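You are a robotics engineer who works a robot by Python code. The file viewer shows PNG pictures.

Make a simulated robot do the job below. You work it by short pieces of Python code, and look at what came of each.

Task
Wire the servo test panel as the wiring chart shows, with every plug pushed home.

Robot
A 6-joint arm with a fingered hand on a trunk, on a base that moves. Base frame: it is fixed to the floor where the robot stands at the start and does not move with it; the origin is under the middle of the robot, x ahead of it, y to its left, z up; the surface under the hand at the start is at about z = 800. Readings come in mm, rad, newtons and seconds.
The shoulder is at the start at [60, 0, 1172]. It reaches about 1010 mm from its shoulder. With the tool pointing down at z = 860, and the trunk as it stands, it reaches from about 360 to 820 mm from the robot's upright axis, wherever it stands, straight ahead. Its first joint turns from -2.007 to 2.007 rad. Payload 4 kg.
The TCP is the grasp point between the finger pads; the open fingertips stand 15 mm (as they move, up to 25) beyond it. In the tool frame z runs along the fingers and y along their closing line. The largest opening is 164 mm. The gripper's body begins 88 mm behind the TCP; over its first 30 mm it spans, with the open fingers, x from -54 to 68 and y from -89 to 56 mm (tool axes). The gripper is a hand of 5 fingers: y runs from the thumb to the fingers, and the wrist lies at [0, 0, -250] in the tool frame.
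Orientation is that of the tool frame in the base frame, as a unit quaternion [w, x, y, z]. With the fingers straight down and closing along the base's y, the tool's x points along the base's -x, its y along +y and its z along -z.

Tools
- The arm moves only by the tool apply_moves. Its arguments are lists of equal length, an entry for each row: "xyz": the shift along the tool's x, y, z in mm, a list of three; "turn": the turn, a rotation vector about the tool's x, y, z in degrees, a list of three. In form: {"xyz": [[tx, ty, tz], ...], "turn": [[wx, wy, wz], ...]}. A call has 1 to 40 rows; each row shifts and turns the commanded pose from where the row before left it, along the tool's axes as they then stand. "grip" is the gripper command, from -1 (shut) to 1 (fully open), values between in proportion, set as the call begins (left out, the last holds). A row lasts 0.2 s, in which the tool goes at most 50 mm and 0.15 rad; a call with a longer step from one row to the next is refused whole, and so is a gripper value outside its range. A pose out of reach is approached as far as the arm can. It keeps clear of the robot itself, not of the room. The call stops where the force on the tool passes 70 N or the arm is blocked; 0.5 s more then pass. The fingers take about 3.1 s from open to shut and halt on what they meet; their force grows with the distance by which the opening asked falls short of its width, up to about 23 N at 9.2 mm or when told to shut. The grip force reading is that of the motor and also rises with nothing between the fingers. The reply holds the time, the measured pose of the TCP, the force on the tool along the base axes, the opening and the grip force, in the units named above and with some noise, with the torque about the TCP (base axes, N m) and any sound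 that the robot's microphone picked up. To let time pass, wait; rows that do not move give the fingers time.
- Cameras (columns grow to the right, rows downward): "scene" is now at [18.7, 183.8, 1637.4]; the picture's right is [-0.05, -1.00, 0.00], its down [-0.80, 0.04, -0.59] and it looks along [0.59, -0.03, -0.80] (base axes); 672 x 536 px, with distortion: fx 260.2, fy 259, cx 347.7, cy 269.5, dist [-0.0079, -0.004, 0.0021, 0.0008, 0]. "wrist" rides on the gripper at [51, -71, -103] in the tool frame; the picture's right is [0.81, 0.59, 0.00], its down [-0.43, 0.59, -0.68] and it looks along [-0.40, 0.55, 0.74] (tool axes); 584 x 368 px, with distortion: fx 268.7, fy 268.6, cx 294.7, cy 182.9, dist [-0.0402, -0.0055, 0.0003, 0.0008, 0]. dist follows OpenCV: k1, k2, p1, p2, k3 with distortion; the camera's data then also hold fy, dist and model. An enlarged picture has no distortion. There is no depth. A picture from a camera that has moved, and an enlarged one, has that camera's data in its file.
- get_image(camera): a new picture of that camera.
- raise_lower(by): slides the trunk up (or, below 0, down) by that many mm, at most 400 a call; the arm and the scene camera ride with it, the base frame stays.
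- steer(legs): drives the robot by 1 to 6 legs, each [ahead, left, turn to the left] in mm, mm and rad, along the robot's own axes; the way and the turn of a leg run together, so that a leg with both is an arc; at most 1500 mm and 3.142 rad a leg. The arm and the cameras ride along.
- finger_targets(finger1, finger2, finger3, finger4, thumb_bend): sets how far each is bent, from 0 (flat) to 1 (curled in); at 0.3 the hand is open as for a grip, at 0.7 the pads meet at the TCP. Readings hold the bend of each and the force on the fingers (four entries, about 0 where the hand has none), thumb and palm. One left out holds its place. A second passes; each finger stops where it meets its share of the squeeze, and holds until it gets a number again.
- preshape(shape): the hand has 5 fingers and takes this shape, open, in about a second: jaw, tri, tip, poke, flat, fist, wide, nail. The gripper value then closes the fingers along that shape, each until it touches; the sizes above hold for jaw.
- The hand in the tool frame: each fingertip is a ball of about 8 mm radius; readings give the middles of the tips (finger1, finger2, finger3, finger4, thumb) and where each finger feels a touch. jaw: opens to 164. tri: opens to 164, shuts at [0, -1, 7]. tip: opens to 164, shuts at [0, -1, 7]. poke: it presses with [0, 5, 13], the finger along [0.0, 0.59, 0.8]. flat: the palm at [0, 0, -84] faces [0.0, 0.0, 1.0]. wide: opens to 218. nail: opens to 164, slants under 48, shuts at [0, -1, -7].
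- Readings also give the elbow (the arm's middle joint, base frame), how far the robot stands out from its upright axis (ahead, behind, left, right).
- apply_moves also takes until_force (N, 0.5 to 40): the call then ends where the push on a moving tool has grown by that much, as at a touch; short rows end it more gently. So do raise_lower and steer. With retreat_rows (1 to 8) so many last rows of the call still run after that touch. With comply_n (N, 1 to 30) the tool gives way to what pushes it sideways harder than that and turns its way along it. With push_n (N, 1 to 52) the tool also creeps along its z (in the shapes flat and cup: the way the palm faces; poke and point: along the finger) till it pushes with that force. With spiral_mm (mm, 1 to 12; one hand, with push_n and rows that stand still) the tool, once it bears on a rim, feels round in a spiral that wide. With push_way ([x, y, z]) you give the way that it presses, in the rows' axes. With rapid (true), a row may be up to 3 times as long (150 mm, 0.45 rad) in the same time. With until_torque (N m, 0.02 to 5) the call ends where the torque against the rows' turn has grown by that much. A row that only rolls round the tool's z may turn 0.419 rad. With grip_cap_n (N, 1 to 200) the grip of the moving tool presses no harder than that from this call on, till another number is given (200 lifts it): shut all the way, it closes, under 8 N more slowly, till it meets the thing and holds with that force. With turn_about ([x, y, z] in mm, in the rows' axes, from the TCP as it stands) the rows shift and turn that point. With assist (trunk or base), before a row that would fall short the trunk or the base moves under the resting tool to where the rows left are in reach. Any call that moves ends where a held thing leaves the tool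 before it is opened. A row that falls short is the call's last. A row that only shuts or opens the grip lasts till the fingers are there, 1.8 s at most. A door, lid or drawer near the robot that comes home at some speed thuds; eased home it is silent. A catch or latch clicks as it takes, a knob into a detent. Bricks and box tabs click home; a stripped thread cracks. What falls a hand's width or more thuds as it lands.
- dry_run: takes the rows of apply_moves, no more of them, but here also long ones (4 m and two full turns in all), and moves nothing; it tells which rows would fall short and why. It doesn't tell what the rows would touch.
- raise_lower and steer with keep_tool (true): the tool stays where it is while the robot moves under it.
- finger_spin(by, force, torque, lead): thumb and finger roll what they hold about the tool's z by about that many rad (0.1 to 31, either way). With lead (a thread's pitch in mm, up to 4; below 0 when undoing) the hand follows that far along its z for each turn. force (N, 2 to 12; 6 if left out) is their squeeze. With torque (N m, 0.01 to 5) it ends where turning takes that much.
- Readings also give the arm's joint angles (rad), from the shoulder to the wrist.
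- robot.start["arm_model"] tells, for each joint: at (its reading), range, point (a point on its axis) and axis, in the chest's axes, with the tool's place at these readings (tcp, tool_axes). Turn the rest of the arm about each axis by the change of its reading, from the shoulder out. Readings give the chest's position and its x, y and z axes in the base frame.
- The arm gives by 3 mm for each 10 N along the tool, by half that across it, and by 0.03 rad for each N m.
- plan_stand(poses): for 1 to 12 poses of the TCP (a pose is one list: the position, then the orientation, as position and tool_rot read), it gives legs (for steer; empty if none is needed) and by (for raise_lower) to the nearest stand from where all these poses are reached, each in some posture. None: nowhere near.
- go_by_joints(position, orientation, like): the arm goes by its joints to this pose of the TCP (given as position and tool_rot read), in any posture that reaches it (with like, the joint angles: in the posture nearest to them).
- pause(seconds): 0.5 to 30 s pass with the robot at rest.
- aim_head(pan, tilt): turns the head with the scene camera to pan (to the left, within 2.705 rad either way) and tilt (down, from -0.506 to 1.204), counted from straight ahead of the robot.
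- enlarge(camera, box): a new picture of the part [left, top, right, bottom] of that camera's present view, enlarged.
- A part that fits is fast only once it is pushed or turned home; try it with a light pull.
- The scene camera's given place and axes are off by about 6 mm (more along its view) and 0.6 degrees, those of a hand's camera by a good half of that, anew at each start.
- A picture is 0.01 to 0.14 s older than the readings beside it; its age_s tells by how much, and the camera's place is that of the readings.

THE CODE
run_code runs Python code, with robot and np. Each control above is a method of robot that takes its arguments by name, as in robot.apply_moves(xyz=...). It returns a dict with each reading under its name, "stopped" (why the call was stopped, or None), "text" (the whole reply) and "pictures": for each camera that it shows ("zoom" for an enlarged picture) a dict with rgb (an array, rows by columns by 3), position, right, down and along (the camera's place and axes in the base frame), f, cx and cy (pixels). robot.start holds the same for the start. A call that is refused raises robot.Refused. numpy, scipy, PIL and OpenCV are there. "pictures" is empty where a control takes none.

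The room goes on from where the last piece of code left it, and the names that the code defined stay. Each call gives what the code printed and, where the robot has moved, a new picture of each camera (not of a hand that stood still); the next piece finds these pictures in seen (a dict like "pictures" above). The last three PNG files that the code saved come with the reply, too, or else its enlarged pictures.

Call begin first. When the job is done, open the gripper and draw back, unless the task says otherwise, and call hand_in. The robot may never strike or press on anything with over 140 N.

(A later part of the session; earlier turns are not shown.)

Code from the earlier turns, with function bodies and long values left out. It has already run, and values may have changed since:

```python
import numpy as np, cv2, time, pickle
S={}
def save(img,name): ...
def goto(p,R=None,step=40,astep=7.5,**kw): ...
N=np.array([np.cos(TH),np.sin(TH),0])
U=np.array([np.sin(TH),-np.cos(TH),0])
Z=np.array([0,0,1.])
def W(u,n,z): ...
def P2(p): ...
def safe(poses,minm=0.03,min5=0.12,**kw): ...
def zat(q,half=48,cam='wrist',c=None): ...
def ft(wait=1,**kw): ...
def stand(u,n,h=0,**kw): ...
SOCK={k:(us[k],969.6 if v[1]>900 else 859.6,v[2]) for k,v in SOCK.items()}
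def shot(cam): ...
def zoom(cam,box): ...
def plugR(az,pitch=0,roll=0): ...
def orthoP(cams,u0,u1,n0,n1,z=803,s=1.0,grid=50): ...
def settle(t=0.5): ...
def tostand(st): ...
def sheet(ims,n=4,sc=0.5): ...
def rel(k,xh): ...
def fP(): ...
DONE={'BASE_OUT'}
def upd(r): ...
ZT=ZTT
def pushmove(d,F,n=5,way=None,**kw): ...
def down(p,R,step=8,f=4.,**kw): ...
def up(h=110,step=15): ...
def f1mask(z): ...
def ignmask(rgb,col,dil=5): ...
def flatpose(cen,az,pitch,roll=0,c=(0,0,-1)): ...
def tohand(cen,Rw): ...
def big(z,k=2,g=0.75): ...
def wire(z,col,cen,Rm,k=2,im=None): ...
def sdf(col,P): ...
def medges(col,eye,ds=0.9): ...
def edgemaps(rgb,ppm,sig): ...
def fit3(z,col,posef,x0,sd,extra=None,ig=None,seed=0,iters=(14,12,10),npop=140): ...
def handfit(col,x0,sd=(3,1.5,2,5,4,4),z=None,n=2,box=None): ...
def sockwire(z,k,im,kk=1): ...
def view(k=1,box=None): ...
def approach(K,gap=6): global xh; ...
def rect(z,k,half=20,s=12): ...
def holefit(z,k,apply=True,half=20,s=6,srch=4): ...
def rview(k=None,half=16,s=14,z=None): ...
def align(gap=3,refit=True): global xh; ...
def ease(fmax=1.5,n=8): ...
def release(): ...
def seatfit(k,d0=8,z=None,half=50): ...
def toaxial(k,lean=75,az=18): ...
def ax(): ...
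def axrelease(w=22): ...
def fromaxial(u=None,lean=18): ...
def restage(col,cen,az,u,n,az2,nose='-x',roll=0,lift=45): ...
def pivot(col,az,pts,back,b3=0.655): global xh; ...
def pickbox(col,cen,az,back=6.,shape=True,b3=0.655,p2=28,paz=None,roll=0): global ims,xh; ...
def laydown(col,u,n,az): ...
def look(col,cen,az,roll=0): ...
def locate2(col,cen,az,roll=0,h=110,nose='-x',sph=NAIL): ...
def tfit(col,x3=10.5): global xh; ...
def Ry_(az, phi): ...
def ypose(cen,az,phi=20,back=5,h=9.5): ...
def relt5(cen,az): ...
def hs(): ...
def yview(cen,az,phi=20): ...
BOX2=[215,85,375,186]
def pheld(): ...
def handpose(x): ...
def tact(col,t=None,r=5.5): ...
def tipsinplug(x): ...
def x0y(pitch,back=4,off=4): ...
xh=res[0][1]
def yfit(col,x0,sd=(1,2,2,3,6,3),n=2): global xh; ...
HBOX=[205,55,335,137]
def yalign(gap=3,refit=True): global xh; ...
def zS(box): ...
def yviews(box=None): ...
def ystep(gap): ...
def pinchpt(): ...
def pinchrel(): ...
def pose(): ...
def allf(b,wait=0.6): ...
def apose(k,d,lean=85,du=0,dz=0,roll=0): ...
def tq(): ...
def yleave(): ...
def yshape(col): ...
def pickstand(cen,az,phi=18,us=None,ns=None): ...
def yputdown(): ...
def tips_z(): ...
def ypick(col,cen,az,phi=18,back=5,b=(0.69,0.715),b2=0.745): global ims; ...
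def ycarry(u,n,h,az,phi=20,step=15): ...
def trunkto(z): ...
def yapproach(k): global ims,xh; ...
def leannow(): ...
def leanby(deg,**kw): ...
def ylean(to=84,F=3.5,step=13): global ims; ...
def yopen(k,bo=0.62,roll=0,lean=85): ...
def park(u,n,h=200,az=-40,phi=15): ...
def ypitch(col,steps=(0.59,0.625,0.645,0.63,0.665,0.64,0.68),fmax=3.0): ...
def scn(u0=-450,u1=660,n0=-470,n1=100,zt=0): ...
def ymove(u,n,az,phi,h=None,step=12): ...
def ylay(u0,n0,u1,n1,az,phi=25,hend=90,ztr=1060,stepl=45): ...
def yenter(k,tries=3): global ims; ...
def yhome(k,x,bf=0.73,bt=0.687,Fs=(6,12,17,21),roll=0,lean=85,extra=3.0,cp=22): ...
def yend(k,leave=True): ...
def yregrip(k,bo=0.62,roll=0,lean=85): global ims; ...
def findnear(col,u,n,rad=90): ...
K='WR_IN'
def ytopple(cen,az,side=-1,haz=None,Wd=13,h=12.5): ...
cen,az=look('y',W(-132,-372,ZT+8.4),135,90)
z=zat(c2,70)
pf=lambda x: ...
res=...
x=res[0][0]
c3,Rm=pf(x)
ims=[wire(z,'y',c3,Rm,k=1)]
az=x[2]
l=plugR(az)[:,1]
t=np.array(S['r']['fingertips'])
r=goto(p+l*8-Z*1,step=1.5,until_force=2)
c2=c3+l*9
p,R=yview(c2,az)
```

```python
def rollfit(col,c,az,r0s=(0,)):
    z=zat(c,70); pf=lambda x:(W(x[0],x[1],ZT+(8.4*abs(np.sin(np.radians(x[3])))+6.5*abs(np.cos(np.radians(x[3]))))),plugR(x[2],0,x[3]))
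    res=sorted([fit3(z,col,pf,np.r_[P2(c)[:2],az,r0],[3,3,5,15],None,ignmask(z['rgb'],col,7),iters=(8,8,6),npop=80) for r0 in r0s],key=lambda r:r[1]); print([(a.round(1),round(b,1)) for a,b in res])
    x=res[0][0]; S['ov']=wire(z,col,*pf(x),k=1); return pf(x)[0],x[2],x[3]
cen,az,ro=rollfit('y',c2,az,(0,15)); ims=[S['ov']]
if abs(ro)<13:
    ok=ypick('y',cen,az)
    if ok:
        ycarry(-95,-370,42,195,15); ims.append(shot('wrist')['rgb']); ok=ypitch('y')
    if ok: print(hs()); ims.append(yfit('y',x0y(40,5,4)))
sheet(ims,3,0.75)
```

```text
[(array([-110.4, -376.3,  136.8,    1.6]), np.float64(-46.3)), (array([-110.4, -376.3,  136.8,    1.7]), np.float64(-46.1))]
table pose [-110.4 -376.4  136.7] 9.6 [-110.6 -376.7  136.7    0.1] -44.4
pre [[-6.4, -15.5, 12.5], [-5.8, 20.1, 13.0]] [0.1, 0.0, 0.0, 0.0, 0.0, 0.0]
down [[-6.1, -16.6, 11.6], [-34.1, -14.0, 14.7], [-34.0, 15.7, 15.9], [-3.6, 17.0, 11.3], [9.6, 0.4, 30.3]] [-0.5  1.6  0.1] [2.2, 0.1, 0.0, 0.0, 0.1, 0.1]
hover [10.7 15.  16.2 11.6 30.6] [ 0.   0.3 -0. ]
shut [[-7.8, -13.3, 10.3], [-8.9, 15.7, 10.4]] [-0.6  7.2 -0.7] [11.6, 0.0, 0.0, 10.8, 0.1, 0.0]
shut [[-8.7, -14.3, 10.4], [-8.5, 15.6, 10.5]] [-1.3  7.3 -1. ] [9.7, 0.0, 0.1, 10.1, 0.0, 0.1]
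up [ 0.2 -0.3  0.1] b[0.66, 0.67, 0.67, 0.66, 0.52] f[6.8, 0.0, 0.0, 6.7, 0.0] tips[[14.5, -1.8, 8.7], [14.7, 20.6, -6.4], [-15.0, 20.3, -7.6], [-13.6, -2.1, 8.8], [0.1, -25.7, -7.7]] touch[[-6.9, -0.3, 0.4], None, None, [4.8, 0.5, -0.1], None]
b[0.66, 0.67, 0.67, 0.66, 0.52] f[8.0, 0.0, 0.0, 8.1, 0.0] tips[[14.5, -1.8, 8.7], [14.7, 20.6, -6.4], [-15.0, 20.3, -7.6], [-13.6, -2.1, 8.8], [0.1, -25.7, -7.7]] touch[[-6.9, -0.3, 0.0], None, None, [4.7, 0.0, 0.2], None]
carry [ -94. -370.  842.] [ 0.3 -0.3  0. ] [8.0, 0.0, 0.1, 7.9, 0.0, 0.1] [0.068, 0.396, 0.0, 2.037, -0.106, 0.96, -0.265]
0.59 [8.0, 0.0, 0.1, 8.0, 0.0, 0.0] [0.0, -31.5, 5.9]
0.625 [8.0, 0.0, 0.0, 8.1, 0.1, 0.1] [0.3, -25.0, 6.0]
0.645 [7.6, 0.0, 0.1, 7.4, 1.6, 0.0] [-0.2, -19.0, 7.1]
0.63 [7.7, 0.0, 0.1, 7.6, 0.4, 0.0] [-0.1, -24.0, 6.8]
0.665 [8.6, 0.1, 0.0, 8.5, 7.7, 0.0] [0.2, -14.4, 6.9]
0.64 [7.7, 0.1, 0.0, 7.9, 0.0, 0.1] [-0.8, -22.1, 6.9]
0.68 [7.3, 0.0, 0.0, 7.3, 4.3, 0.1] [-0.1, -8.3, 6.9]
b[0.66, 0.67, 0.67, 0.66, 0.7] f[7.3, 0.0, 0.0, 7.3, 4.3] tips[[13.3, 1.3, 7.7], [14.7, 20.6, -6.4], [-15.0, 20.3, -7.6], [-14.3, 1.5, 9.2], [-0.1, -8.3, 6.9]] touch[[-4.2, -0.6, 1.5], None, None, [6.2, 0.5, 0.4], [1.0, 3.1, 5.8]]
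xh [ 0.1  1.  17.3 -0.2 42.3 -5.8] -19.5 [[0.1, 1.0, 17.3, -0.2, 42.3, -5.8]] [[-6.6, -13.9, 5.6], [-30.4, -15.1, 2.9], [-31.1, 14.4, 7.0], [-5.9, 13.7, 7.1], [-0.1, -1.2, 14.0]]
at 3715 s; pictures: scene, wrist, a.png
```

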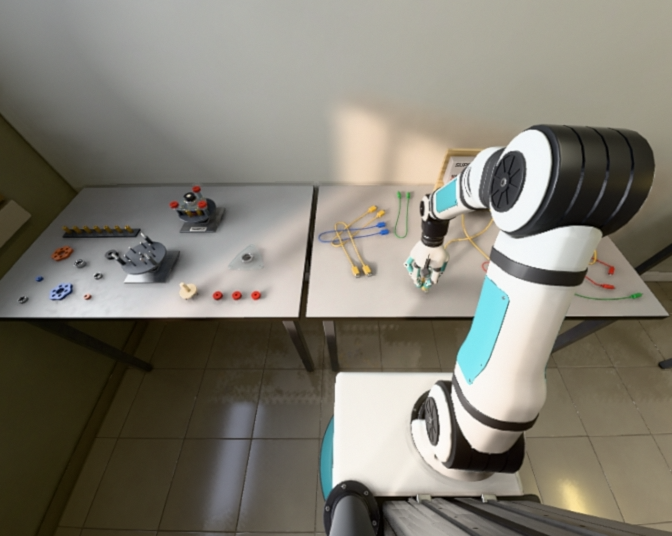

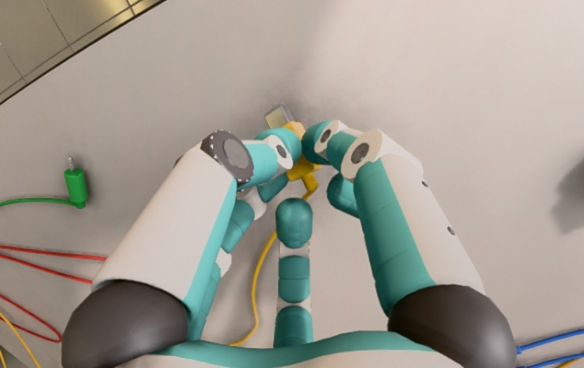

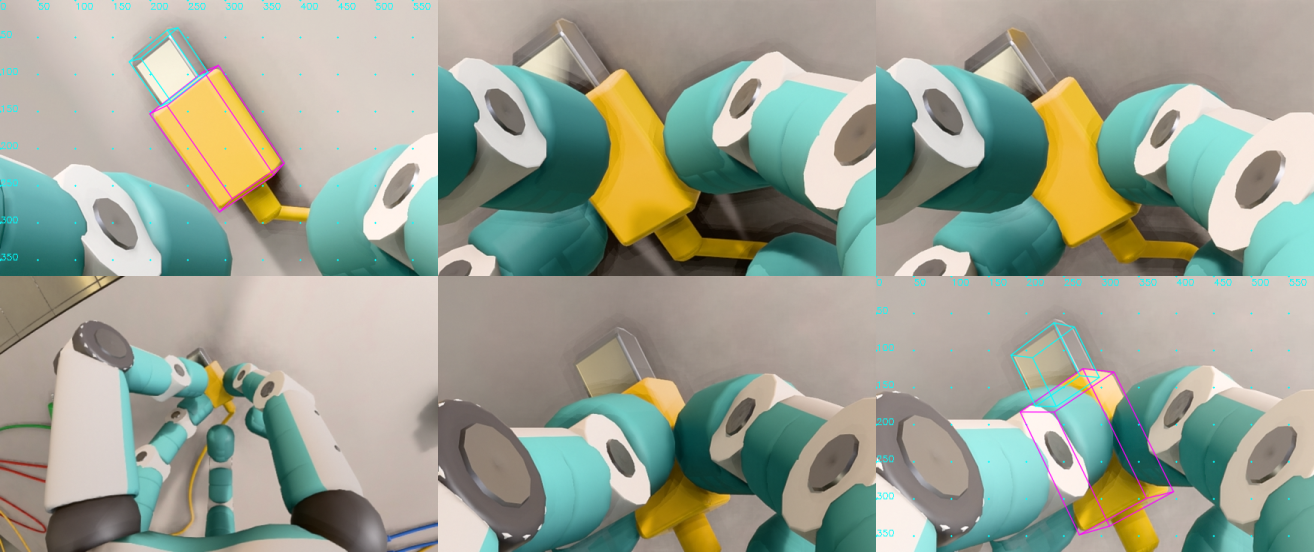

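```python
up(50,10); ycarry(60,-290,130,235,22); ycarry(230,-240,130,262,22)
stand(400,-830,0,keep_tool=True); ycarry(470,-200,120,285,25)
stand(790,-830,0,keep_tool=True); trunkto(1020); ycarry(535,-170,85,-25,35)
im0=[yfit('y',xh),scn(0,660,-470,50)]; yapproach(K); print(hs()); sheet(im0+ims,3,0.75)
```

```text
carry [  59. -288.  929.] [0.4 0.3 0. ] [7.4, 0.0, 0.0, 7.3, 4.0, 0.1] [0.227, 0.459, 0.0, 1.698, -0.391, 1.157, -1.009]
carry [ 229. -241.  929.] [-0.4  0.3 -0.1] [7.5, 0.0, 0.1, 7.3, 3.7, 0.1] [0.473, 0.618, 0.0, 1.445, -0.436, 0.99, -1.682]
carry [ 473. -200.  921.] [-0.1  0.3 -0.2] [7.2, 0.0, 0.0, 7.3, 3.1, 0.0] [-0.044, 0.438, 0.0, 1.77, -0.546, 0.916, -1.443]
trunk None 1048.3
carry [ 536. -170.  884.] [-0.2 -0.2 -0.1] [7.3, 0.0, 0.0, 7.3, 2.4, 0.0] [-0.593, 0.592, 0.0, 1.677, -0.85, 0.707, -1.496]
xh [ 0.2  1.2 16.7 -0.8 42.6 -2.9] -29.6 [[0.2, 1.2, 16.7, -0.7, 42.8, -4.4]] [[-6.0, -13.5, 5.9], [-29.7, -15.1, 3.2], [-30.7, 14.5, 5.8], [-5.5, 14.1, 6.1], [-2.0, -1.3, 13.7]]
loc ['WR_IN'] du,dn,dz,dth [-0.07  -0.965 -0.004  0.   ] sd [0.42 0.62 0.7 ] res 0.0
xh [ 0.   1.5 17.2 -1.1 44.2 -1.6] -29.9 [[0.0, 1.5, 17.2, -1.1, 44.1, -1.6]] [[-6.2, -13.6, 6.6], [-29.9, -15.3, 3.2], [-31.0, 14.3, 5.1], [-5.8, 14.1, 6.1], [-2.8, -0.5, 12.6]]
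loc ['WR_IN'] du,dn,dz,dth [0.861 1.055 0.002 0.   ] sd [0.43 0.49 0.7 ] res 0.0
xh [-0.1  1.7 17.2 -0.6 43.7 -1.5] -27.1 [] [[-6.1, -13.6, 6.8], [-29.8, -15.2, 3.6], [-30.7, 14.5, 5.5], [-5.5, 14.0, 6.3], [-2.5, -0.5, 12.8]]
hole apparent -1.1,-2.4 score 67,80 -> du -0.1 dn -1.1 dz -0.1
was [-1.56 -0.36 -6.43] now [ 0.6  -0.49 -3.68] [-0.1 -0.2  0.3]
hole apparent -0.3,-2.2 score 67,75 -> du 0.6 dn -0.9 dz -0.1
was [-0.   -0.49 -2.74] now [-1.98  0.27 -0.02] [-0.1 -0.2  0.2]
hole apparent 0.5,3.3 score 87,84 -> du -0.8 dn 1.3 dz 0.1
[-1.18  0.27 -1.35]
b[0.66, 0.67, 0.67, 0.67, 0.7] f[7.3, 0.1, 0.0, 7.4, 2.3] tips[[13.3, 1.3, 7.7], [14.7, 20.6, -6.4], [-15.0, 20.3, -7.6], [-14.3, 1.5, 9.2], [0.1, -5.3, 6.2]] touch[[-4.2, -0.3, 1.8], None, None, [5.3, -1.0, -0.5], [0.3, 3.8, 3.8]]
at 3762 s; pictures: scene, wrist, a.png
```

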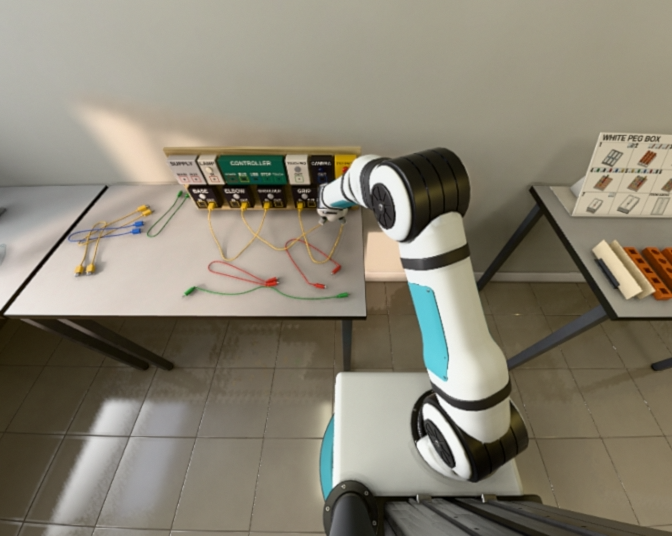

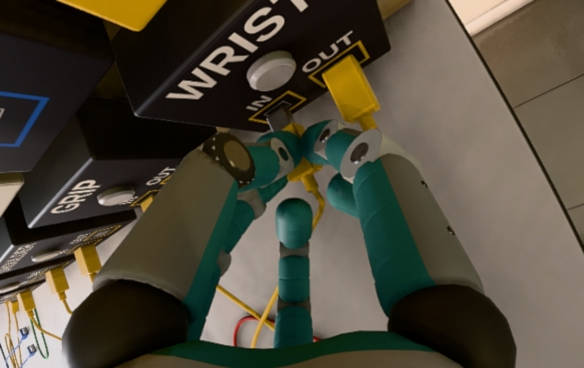

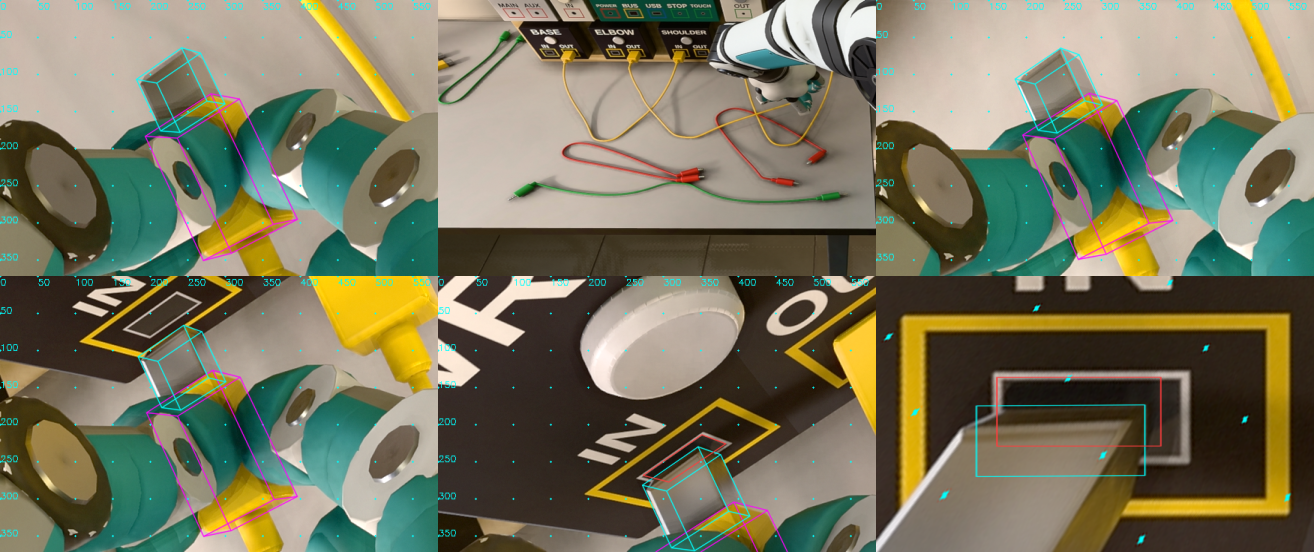

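```python
ok=yenter(K); im0=ims[-2:]
if ok:
    ylean(); ims=im0+ims
sheet(ims,3,0.75)
```

```text
hole apparent 2.8,2.0 score 84,34 -> du 2.0 dn 0.8 dz 0.0
enter True [0.34 0.35 2.13] [-0.2 -0.2  0.2] [7.7, 0.0, 0.0, 7.7, 2.7, 0.1]
xh [-0.2  2.  17.6 -0.2 45.4 -1.6] -30.8 [] [[-6.5, -13.7, 7.0], [-30.1, -15.1, 3.2], [-30.8, 14.5, 5.0], [-5.7, 13.9, 6.6], [-3.0, -0.7, 13.1]]
hole apparent -2.2,-2.8 score 66,74 -> du -1.1 dn -1.2 dz -0.1
hole apparent -0.8,2.0 score 87,73 -> du -1.6 dn 0.8 dz 0.1
enter True [ 1.1   0.6  -0.29] [0.1 0.2 0.1] [7.7, 0.0, 0.2, 7.8, 2.6, 0.1]
xh [-0.1  1.8 17.4 -0.4 44.8 -1.3] -31.9 [] [[-6.4, -13.6, 6.9], [-30.0, -15.1, 3.3], [-30.8, 14.6, 5.0], [-5.7, 14.0, 6.3], [-2.8, -0.5, 12.9]]
hole apparent 0.4,-3.4 score 65,75 -> du 1.8 dn -1.4 dz -0.1
hole apparent -0.8,1.2 score 86,74 -> du -1.3 dn 0.5 dz 0.0
enter True [ 1.39  1.49 -0.21] [-0.4 -0.1 -0.1] [8.1, 0.1, 0.1, 7.9, 2.7, 0.0]
xh [ 0.1  1.6 17.1 -0.7 43.7 -1.7] -32.2 [] [[-6.1, -13.5, 6.6], [-29.8, -15.1, 3.4], [-30.7, 14.6, 5.4], [-5.5, 14.1, 6.2], [-2.5, -0.4, 12.7]]
hole apparent 1.8,3.8 score 93,75 -> du 0.2 dn 1.5 dz 0.1
at 3775 s; pictures: scene, wrist, a.png
```

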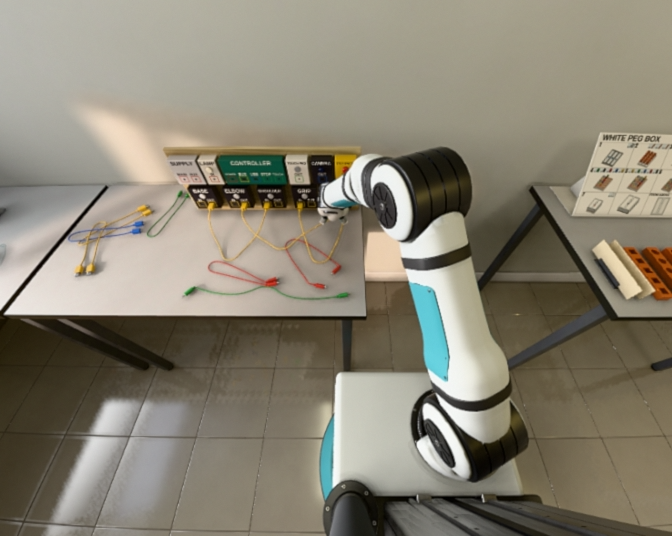

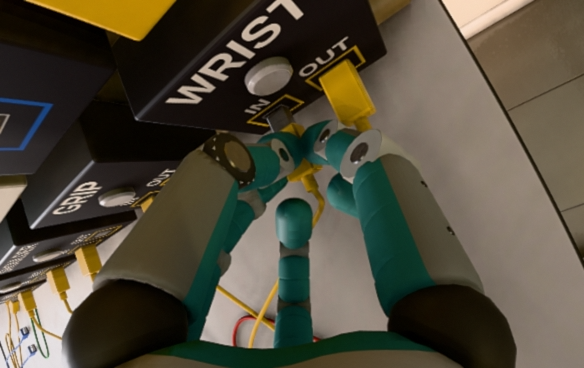

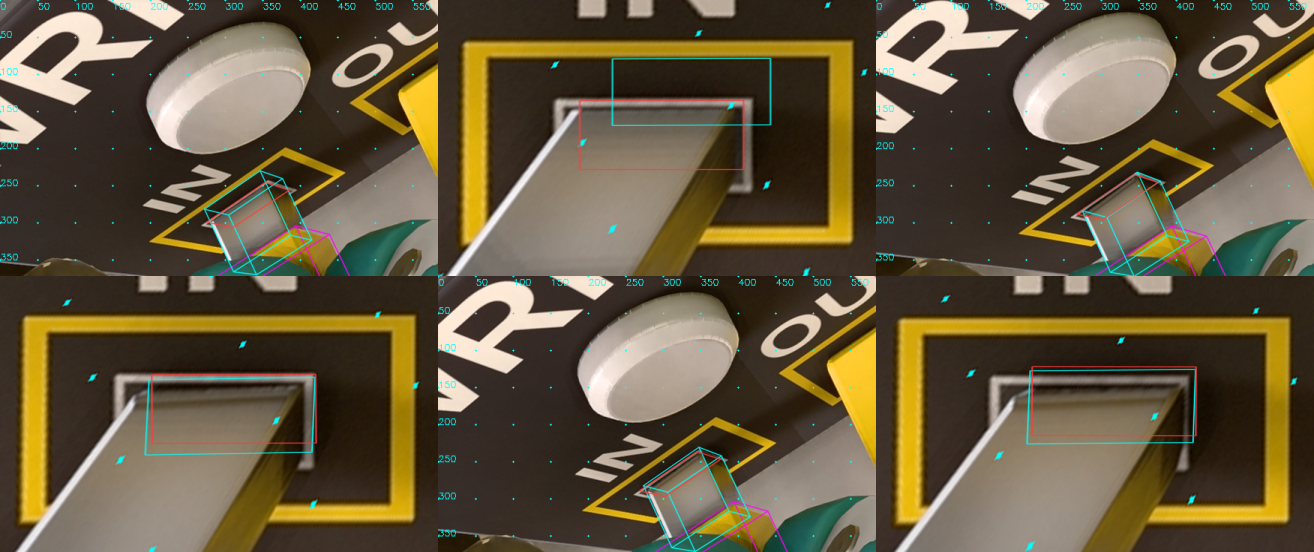

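```python
def yenter(k,tries=3,F=3):
    global ims
    ims=[]
    for i in range(tries):
        r0=rel(k,xh); d=-U*r0[0]-Z*(r0[1]-S.get('dzs',0))
        if np.linalg.norm(d)>0.5: goto(S['p']+d+N*min(0,-r0[2]-0.8)); settle(0.5)
        r=goto(S['p']+N*6.5,step=1.0,until_force=1.5); pushmove(Z*0,F,6); settle(0.5)
        yfit(SOCK[k][2],xh,sd=(.7,1,1,1.5,2,1.5),n=1); g=holefit(zS(HBOX),k); r1=rel(k,xh); print('enter',bool(r['stopped']),r1,fP(),S['r']['finger forces'])
        ims+=yviews()
        if r1[2]>1.7 and abs(r1[0])<1.8 and abs(r1[1])<2.2: return True
        if i==tries-1 or r1[2]>2.5: break
        goto(S['p']-N*(r1[2]+2.5)); settle(0.6); yfit(SOCK[k][2],xh,sd=(.7,1,1,1.5,2,1.5),n=1); holefit(zS(HBOX),k)
    return False
ok=yenter(K); im0=ims[-2:]
if ok:
    ylean(); ims=im0+ims
sheet(ims,3,0.75)
```

```text
xh [-0.3  2.1 17.7  0.9 43.  -1.4] -30.7 [] [[-6.5, -13.7, 7.5], [-30.2, -14.7, 4.6], [-30.4, 15.0, 6.4], [-5.2, 13.9, 6.9], [-2.5, -0.8, 13.4]]
hole apparent 0.9,-2.2 score 64,55 -> du 1.8 dn -0.9 dz -0.1
enter True [-1.01 -1.34  1.56] [-0.4  1.4 -2.6] [8.0, 0.1, 0.1, 8.1, 3.5, 0.0]
xh [-0.1  1.9 17.5 -0.6 43.4 -1.2] -31.5 [] [[-6.2, -13.6, 7.2], [-29.9, -15.2, 4.2], [-30.8, 14.5, 5.9], [-5.6, 14.0, 6.5], [-2.5, -0.5, 13.1]]
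hole apparent -2.5,-1.2 score 78,74 -> du -2.0 dn -0.5 dz -0.0
xh [-0.   1.9 17.  -0.5 44.7 -1.2] -29.9 [] [[-5.9, -13.5, 6.7], [-29.6, -15.1, 3.2], [-30.5, 14.6, 4.9], [-5.3, 14.1, 6.1], [-2.4, -0.4, 12.7]]
hole apparent 1.1,1.4 score 80,34 -> du 0.5 dn 0.5 dz 0.0
enter True [-0.01  0.76  2.11] [-0.   0.6 -2.6] [8.1, 0.0, 0.0, 8.2, 2.6, 0.0]
43 [  1.1 -29.2   7.1] [-0.2  0.6 -2.1] [7.8, 0.0, 0.1, 7.9, 2.6, 0.0] [-1.171, 0.281, -1.665]
57 [ -0.2 -27.5   6.7] [-0.4 -0.8 -3.3] [8.2, 0.0, 0.1, 8.4, 0.0, 0.0] [-2.164, 0.424, -0.66]
70 [ -1.2 -27.    9. ] [-0.4 -0.9 -2.8] [8.7, 0.1, 0.0, 8.5, 0.1, 0.0] [-2.463, 0.728, -0.347]
82 [  0.  -25.1   7.3] [-0.5 -1.  -3.6] [8.6, 0.0, 0.1, 8.8, 0.0, 0.0] [-2.59, 1.031, -0.209]
at 3796 s; pictures: scene, wrist, a.png
```

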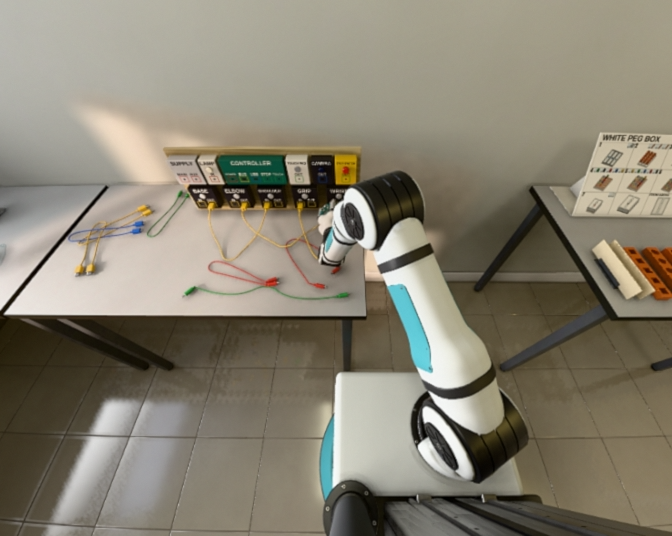

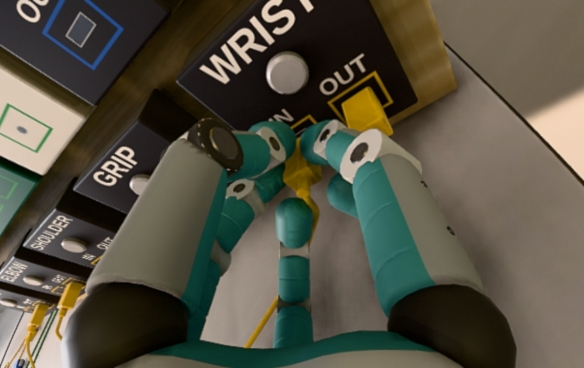

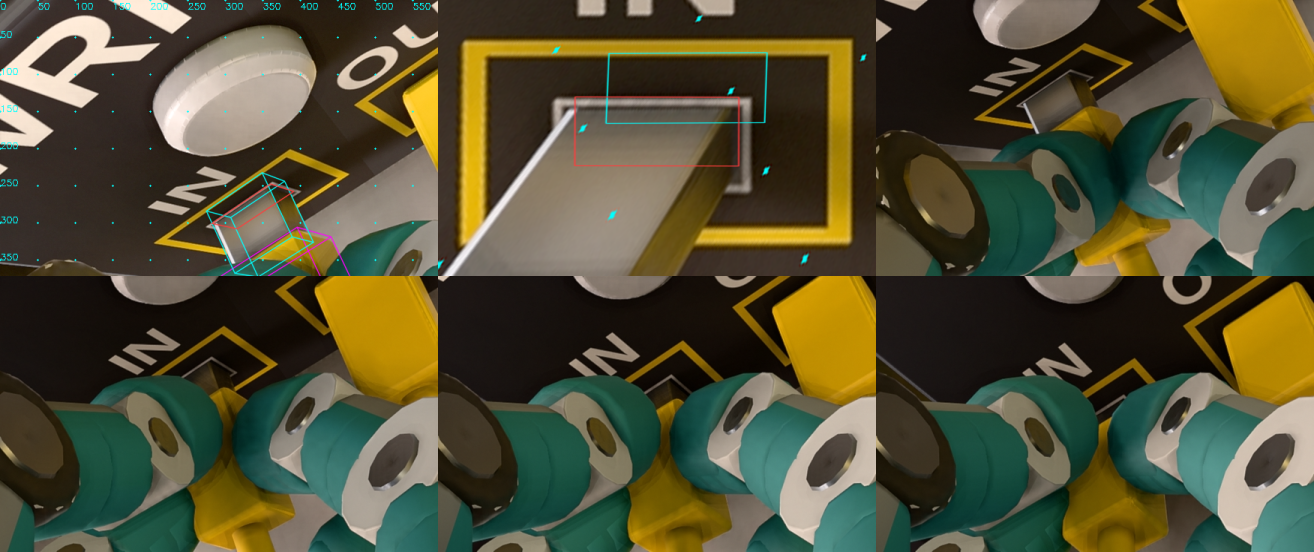

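```python
def yend(k,bo=0.63,leave=False,**kw):
    x=yregrip(k,bo); ok=False
    if x[0]>3.5:
        ok=yhome(k,x,**kw); print('OK',ok); x=yopen(k,bo)
    if ok and leave: print(yleave(),len(DONE))
    sheet(ims,2,1); return ok
ok=yend(K)
```

```text
pinch [ -0.7 -25.7   8.4] [ 0.3 -0.2 -5.6]
open [0.0, 0.1, 0.0, 0.0, 0.0, 0.0] [0.1 0.3 0. ]
stopped in row 6: the force on the tool changed by as much as was asked; the commanded pose now lies on the row's line, as far along as the tool got [-0.7  1.7  0.8]
[0.1, 0.1, 0.1, 0.1, 0.0, 0.1]
hole apparent 0.0,1.8 score 43,62 -> du -0.8 dn 2.1 dz 0.6
seat [ 3.3  0.1  3.4  0.4 -0.1  0.3] -37.7 of 12.0
at 3809 s; pictures: scene, wrist, a.png
```

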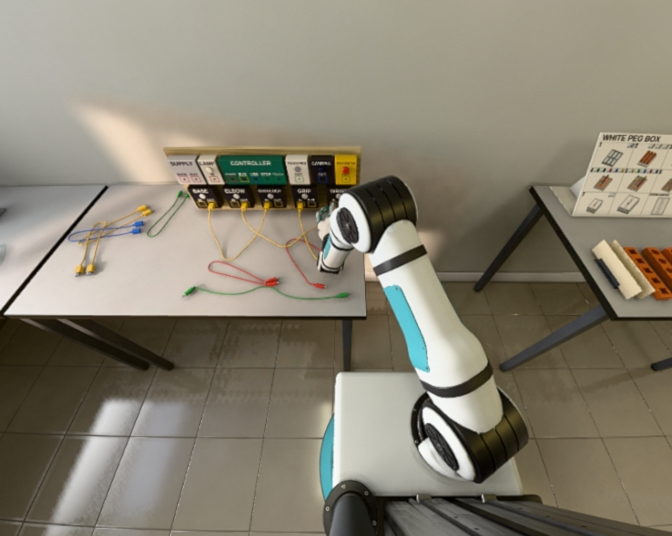

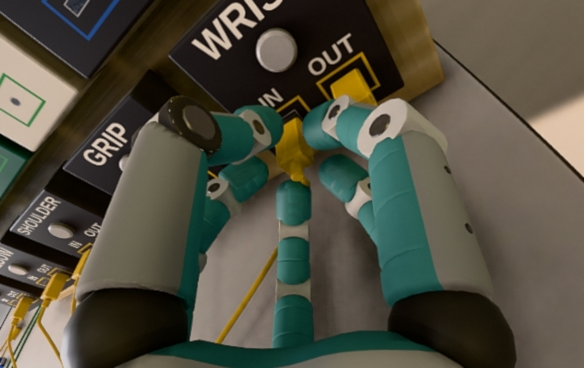

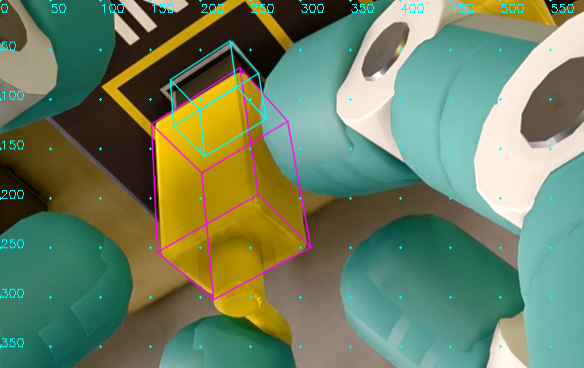

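```python
ok=yhome(K,np.array([3.3,0,0]),extra=1.5,Fs=(5,8,12,17,21)); print(ok); x=yopen(K,0.63); ims.append(shot('wrist')['rgb']); sheet(ims,3,0.75)
```

```text
[ -1.5 -39.1   1.2]
b[0.64, 0.65, 0.66, 0.67, 0.68] f[5.3, 1.5, 3.9, 3.6, 0.5] tips[[16.3, -5.0, 10.4], [9.2, 13.7, 9.5], [-8.1, 12.3, 9.6], [-12.5, -2.8, 8.0], [0.6, -13.8, 8.4]] touch[[-6.5, -0.2, -0.9], [-0.1, -8.2, 0.9], [1.0, -6.3, 1.5], [5.0, -1.9, 1.1], [-1.2, 6.0, 1.9]] [-0.4  0.2 -5.1] [ 27. -20. -24.]
5 [-0.5  0.2 -4.8] [ -8. -20.  11.] [ -1.2 -39.8   0.8] [5.5, 1.6, 4.1, 3.8, 0.5, 0.0]
8 [-0.9 -0.3 -8. ] [-25.   0. -37.] [ -0.9 -39.   -0.6] [5.7, 1.9, 4.9, 4.5, 0.8, 0.1]
12 [-0.5 -0.  -8.3] [-51.   0.  -3.] [ -2.2 -35.1  -0.4] [5.7, 2.2, 4.7, 4.7, 1.1, 0.0]
HEARD 3821.3 snap
17 [  0.5   1.3 -15.3] [ 0. 10.  0.] [ -0.7 -30.8  -0.4] [5.7, 3.4, 6.4, 5.1, 6.7, 0.0]
home [  0.7   0.5 -13.8] [ -0.7 -30.9  -0.2]
True
open [0.0, 0.0, 0.0, 0.0, 0.0, 0.1] [-0.1  0.9 -0.4]
hole apparent -0.4,0.0 score 26,63 -> du -0.4 dn 0.0 dz 0.0
seat [11.3  1.  -0.4 -0.1  0.1 -0.1] -28.8 of 12.0
at 3830 s; pictures: scene, wrist, a.png
```

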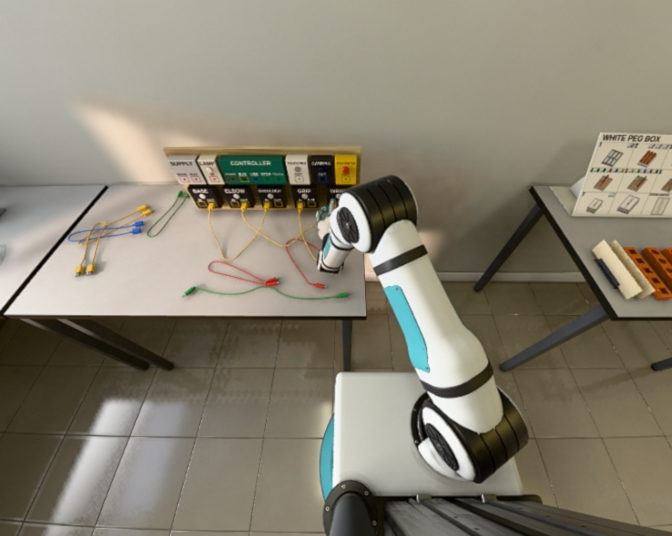

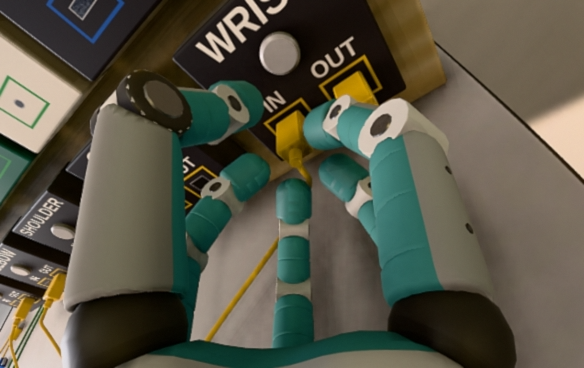

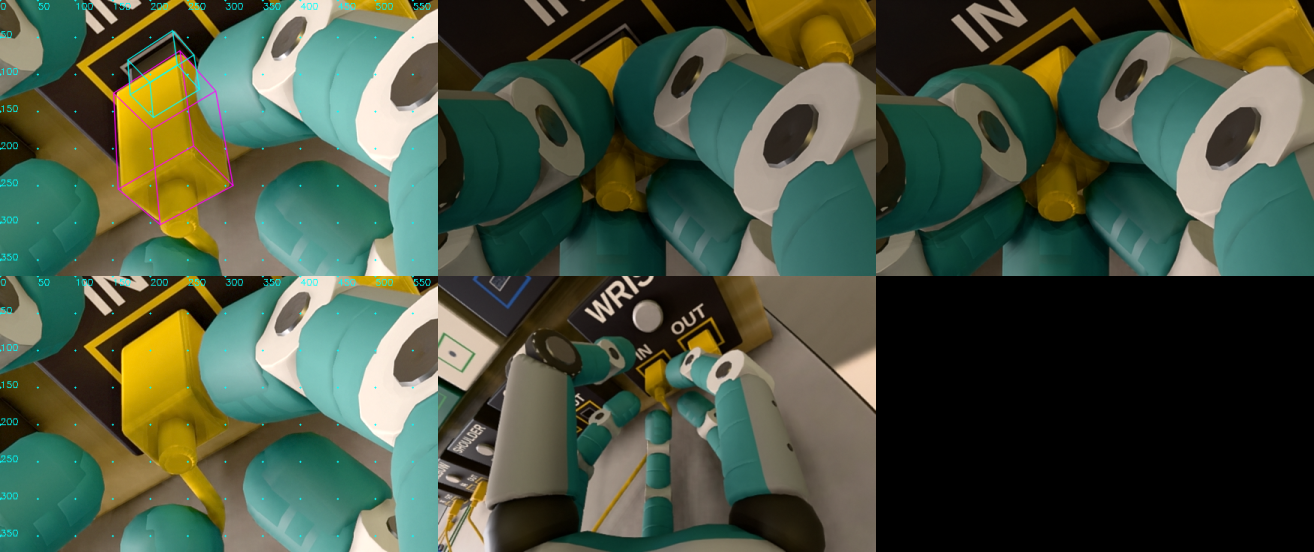

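```python
def yleave(du=0,b=0.61,back=12,rise=48):
    goto(S['p']-N*back,step=4,until_force=3); allf(b,0.5)
    p1=S['p']+Z*rise-N*8+U*du
    r=goto(p1,step=6,until_force=3)
    if r['stopped']: print('leave:',r['stopped'],fP(),hs()); return False
    S['lv']=shot('wrist')['rgb']
    q=P2(S['p']); r=safe([(W(q[0],-150,max(q[2]+40,965)),Ry_(0,60))],step=12,until_force=3)
    if r['stopped']: return False
    safe([(W(q[0],-200,max(q[2]+40,985)),Ry_(0,25))],step=20); settle(); return True
ok=yleave(du=-8); print(ok,len(DONE)); ims=[S['lv'],shot('wrist')['rgb']]
if ok:
    yshape('y'); stand(-100,-830,0); park(-20,-300,200,60,10)
    c=shot('scene'); z=zat(W(-300,-140,ZT),62,'scene',c); save(orthoP([c,z],-470,-100,-350,60,ZT+3,2.4),'b.png')
sheet(ims,2,1)
```

```text
True 6
b[0.63, 0.67, 0.67, 0.63, 0.52] f[0.0, 0.0, 0.1, 0.0, 0.0] tips[[20.8, -6.5, 6.1], [15.3, 21.1, -8.3], [-15.5, 21.2, -7.7], [-21.0, -6.8, 7.2], [0.0, -26.2, -8.1]] touch[None, None, None, None, None]
at 3868 s; pictures: scene, wrist, b.png, a.png
```

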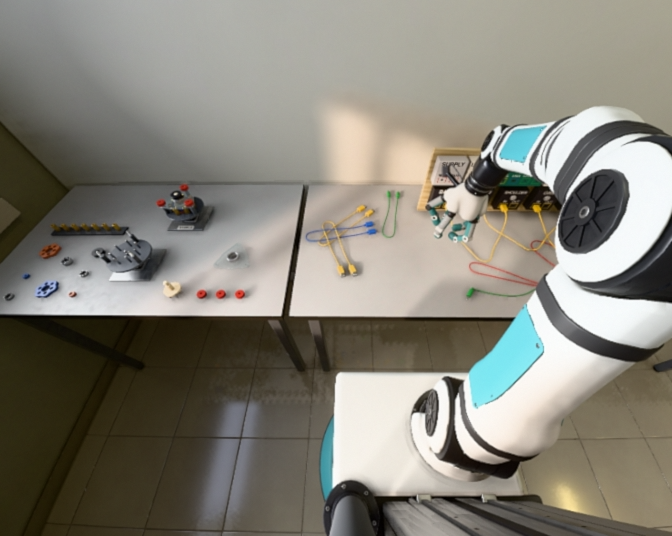

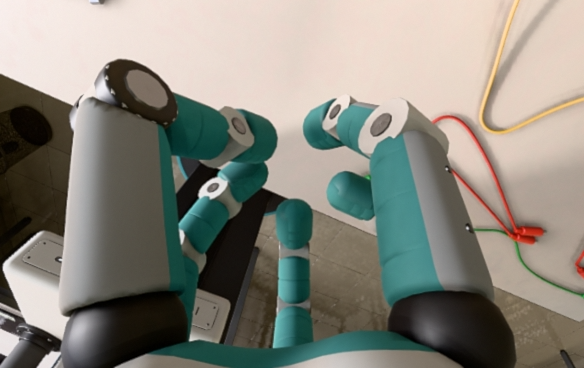

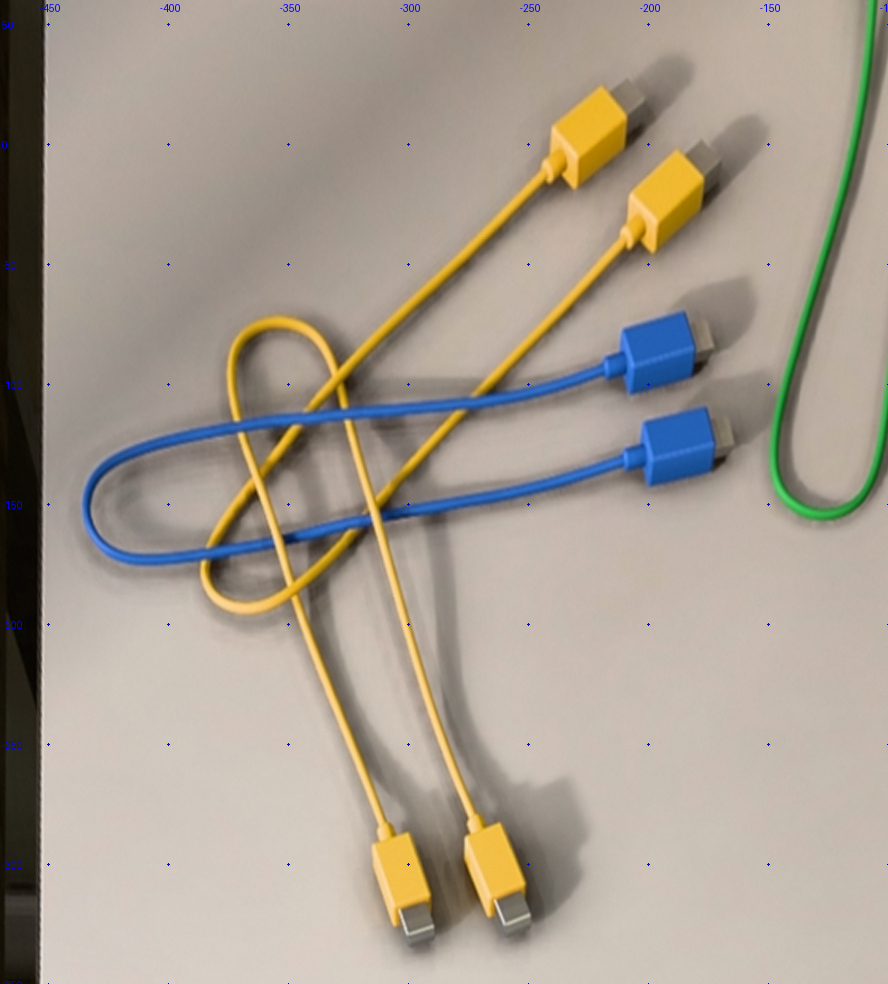

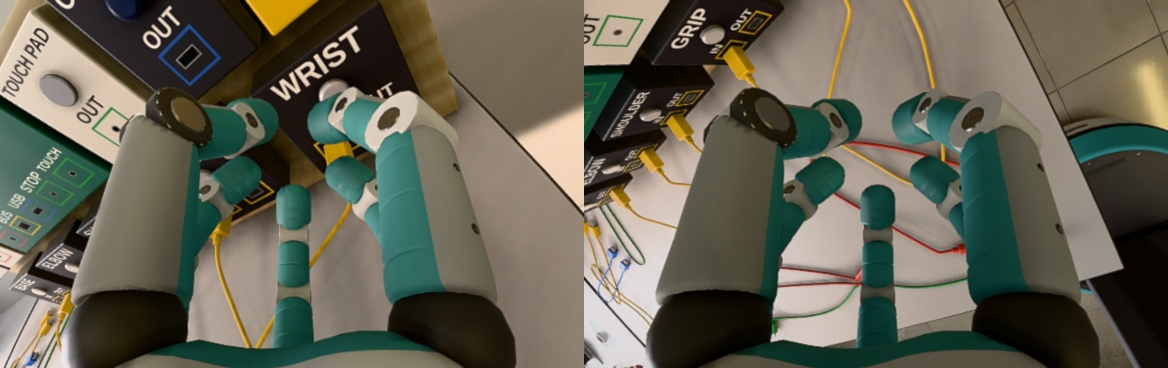

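```python
K='ELB_IN'; S['holding']=True
def ypitch(col,steps=(0.59,0.625,0.645,0.63,0.66,0.64,0.675)):
    for b in steps:
        if not pheld(): return False
        ft(thumb_bend=b,wait=0.5); print(b,S['r']['finger forces'][4],S['r']['fingertips'][4],end='; ')
    print(); ims.append(zoom('wrist',BOX2)['rgb']); return pheld()
cen=W(-303,-303,ZT+6.5); tostand(pickstand(cen,198,us=[-130]))
ok=ypick('y',cen,198) and ypitch('y')
if ok:
    print(hs()); ims.append(yfit('y',x0y(40,5,4)))
    up(60,10); ycarry(-290,-230,200,215,15); ims.append(scn(-470,0,-400,50,100))
sheet(ims,3,0.75)
```

```text
(np.float64(0.15), (-130, np.float64(-831.4224854316132), 0, 1080), array([-0.35,  0.77,  0.  ,  1.59,  0.01,  1.1 ,  0.03]))
table pose [-308.3 -305.7  198.7] 3.5 [-308.4 -305.9  198.1   -0.1] -45.2
pre [[-4.6, -17.2, 14.2], [-5.1, 16.6, 13.8]] [0.1, 0.0, 0.0, 0.0, 0.0, 0.0]
down [[-1.7, -18.5, 10.2], [-32.1, -16.8, 15.9], [-32.1, 14.0, 15.4], [-1.5, 15.3, 11.0], [12.9, -1.4, 30.4]] [-0.1  1.7 -0.1] [1.0, 0.1, 0.0, 1.4, 0.0, 0.0]
hover [10.4 16.4 15.9 10.3 30.9] [0.2 0.  0.3]
shut [[-4.3, -16.6, 10.8], [-4.7, 12.2, 10.9]] [-0.4  5.1 -0.6] [9.4, 0.1, 0.0, 10.4, 0.0, 0.0]
shut [[-5.2, -15.4, 11.1], [-4.4, 12.2, 11.0]] [ 0.4  5.6 -1.6] [10.3, 0.0, 0.1, 9.1, 0.1, 0.0]
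up [ 0.1 -0.5  0.1] b[0.66, 0.67, 0.67, 0.65, 0.52] f[6.8, 0.1, 0.0, 6.8, 0.1] tips[[12.9, -1.9, 9.0], [15.3, 21.1, -8.3], [-15.5, 21.2, -7.7], [-14.6, -2.2, 9.4], [0.0, -26.2, -8.1]] touch[[-4.7, -0.4, 0.0], None, None, [5.7, -1.4, -0.9], None]
b[0.66, 0.67, 0.67, 0.66, 0.52] f[7.8, 0.0, 0.0, 7.8, 0.0] tips[[14.5, -2.6, 9.9], [15.3, 21.1, -8.3], [-15.5, 21.2, -7.7], [-14.0, -1.8, 8.9], [0.0, -26.2, -8.1]] touch[[-6.7, 0.4, -0.1], None, None, [4.6, -0.3, 0.3], None]
0.59 0.0 [0.4, -30.7, 8.0]; 0.625 0.5 [-0.1, -23.0, 6.1]; 0.645 1.6 [-1.1, -17.7, 5.4]; 0.63 0.6 [0.0, -21.9, 6.0]; 0.66 1.7 [0.2, -7.9, 3.7]; 0.64 0.0 [0.7, -15.0, 3.8]; 0.675 0.7 [0.2, -13.7, 6.5]; 
b[0.66, 0.67, 0.67, 0.66, 0.67] f[7.6, 0.0, 0.0, 7.5, 0.7] tips[[12.8, -2.5, 9.1], [15.3, 21.1, -8.3], [-15.5, 21.2, -7.7], [-14.3, -2.3, 9.6], [0.2, -13.7, 6.5]] touch[[-5.2, -0.4, 0.1], None, None, [5.1, 0.6, 0.3], [0.4, 3.8, 6.6]]
xh [-0.8 -2.6 16.7  1.6 36.2 -0.2] -21.9 [[-0.8, -2.7, 16.6, 1.8, 36.1, -2.3]] [[-4.9, -13.5, 6.0], [-34.3, -15.2, 6.1], [-33.2, 15.6, 5.7], [-4.1, 13.6, 5.6], [2.9, -1.2, 14.8]]
Traceback (most recent call last):
  File "code282", line 12, in <module>
    up(60,10); ycarry(-290,-230,200,215,15); ims.append(scn(-470,0,-400,50,100))
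               ~~~~~~^^^^^^^^^^^^^^^^^^^^^^
  File "code252", line 4, in ycarry
    R=Ry_(az,phi); p=W(u,n,ZT+h); r=jmove(p,R,sph=YH,step=step,minclear=8); settle(0.5); print('carry',P2(S['p']).round(0),fP(),S['r']['finger forces'],S['r']['joint angles'])
                                    ~~~~~^^^^^^^^^^^^^^^^^^^^^^^^^^^^^^^^^
  File "code45", line 23, in jmove
    ps,Rs=jpath(np.array(p,float),R,step); cl=min(clear(a,b,PINCH if sph is None else sph) for a,b in zip(ps,Rs))
          ~~~~~^^^^^^^^^^^^^^^^^^^^^^^^^^
  File "code45", line 14, in jpath
    if m<0.03: raise Exception(f'limit {q1}')
               ^^^^^^^^^^^^^^^^^^^^^^^^^^^^^^
Exception: limit [-0.325  0.601  0.     1.334 -0.074  1.457 -0.271]
at 3911 s; pictures: scene, wrist, 4582_zoom.png, 4601_zoom.png, 4602_zoom.png
```

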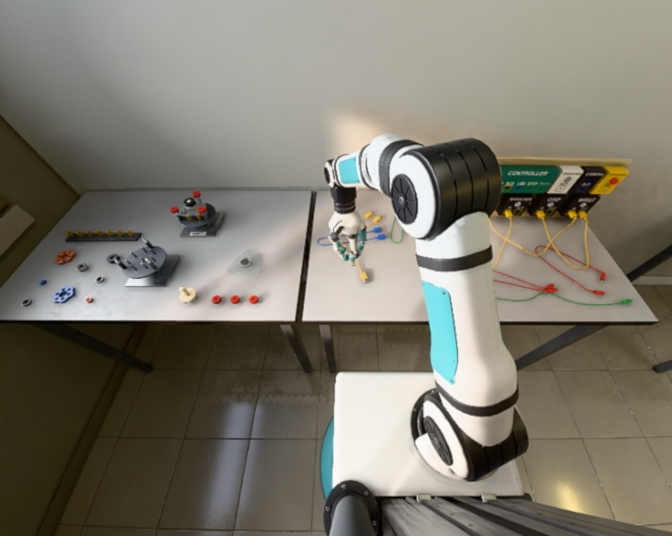

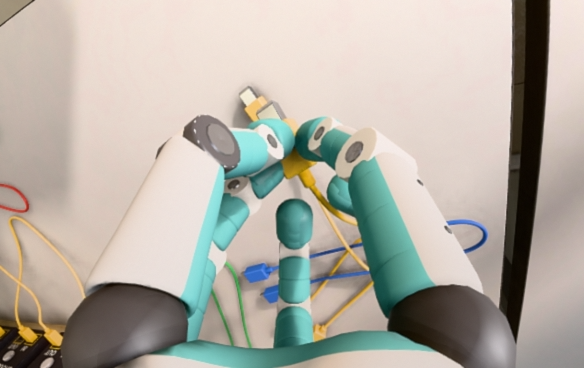

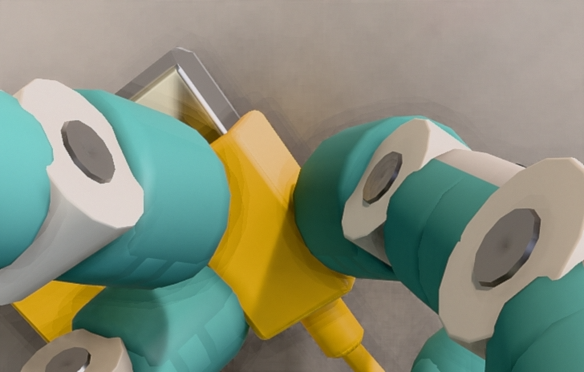

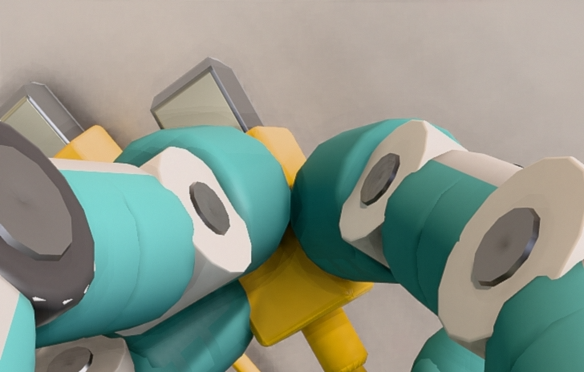

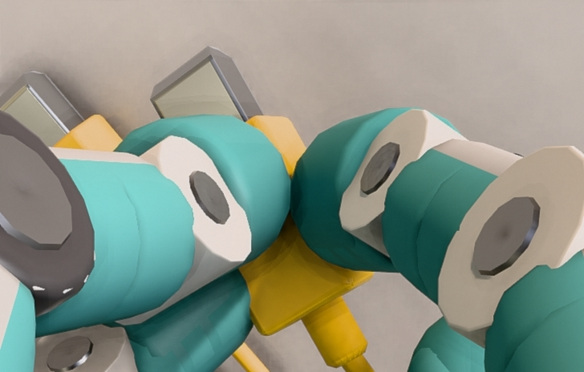

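```python
ycarry(-290,-230,120,230,12); ims=[]
for by in (130,130):
    r=upd(robot.raise_lower(by=float(by),until_force=2.5)); settle(1); print(r['stopped'],fP(),pheld()); ims+=[scn(-470,0,-400,50,100),shot('wrist')['rgb']]
sheet(ims,2,1)
```

```text
carry [-287. -234.  920.] [-0.5 -0.1 -0.5] [7.5, 0.1, 0.0, 7.5, 0.7, 0.0] [-0.337, 0.618, 0.0, 1.503, -0.119, 1.196, -0.487]
None [-0.1 -0.2  0.4] True
None [ 0.2 -0.4  0.1] True
at 3933 s; pictures: scene, wrist, a.png
```

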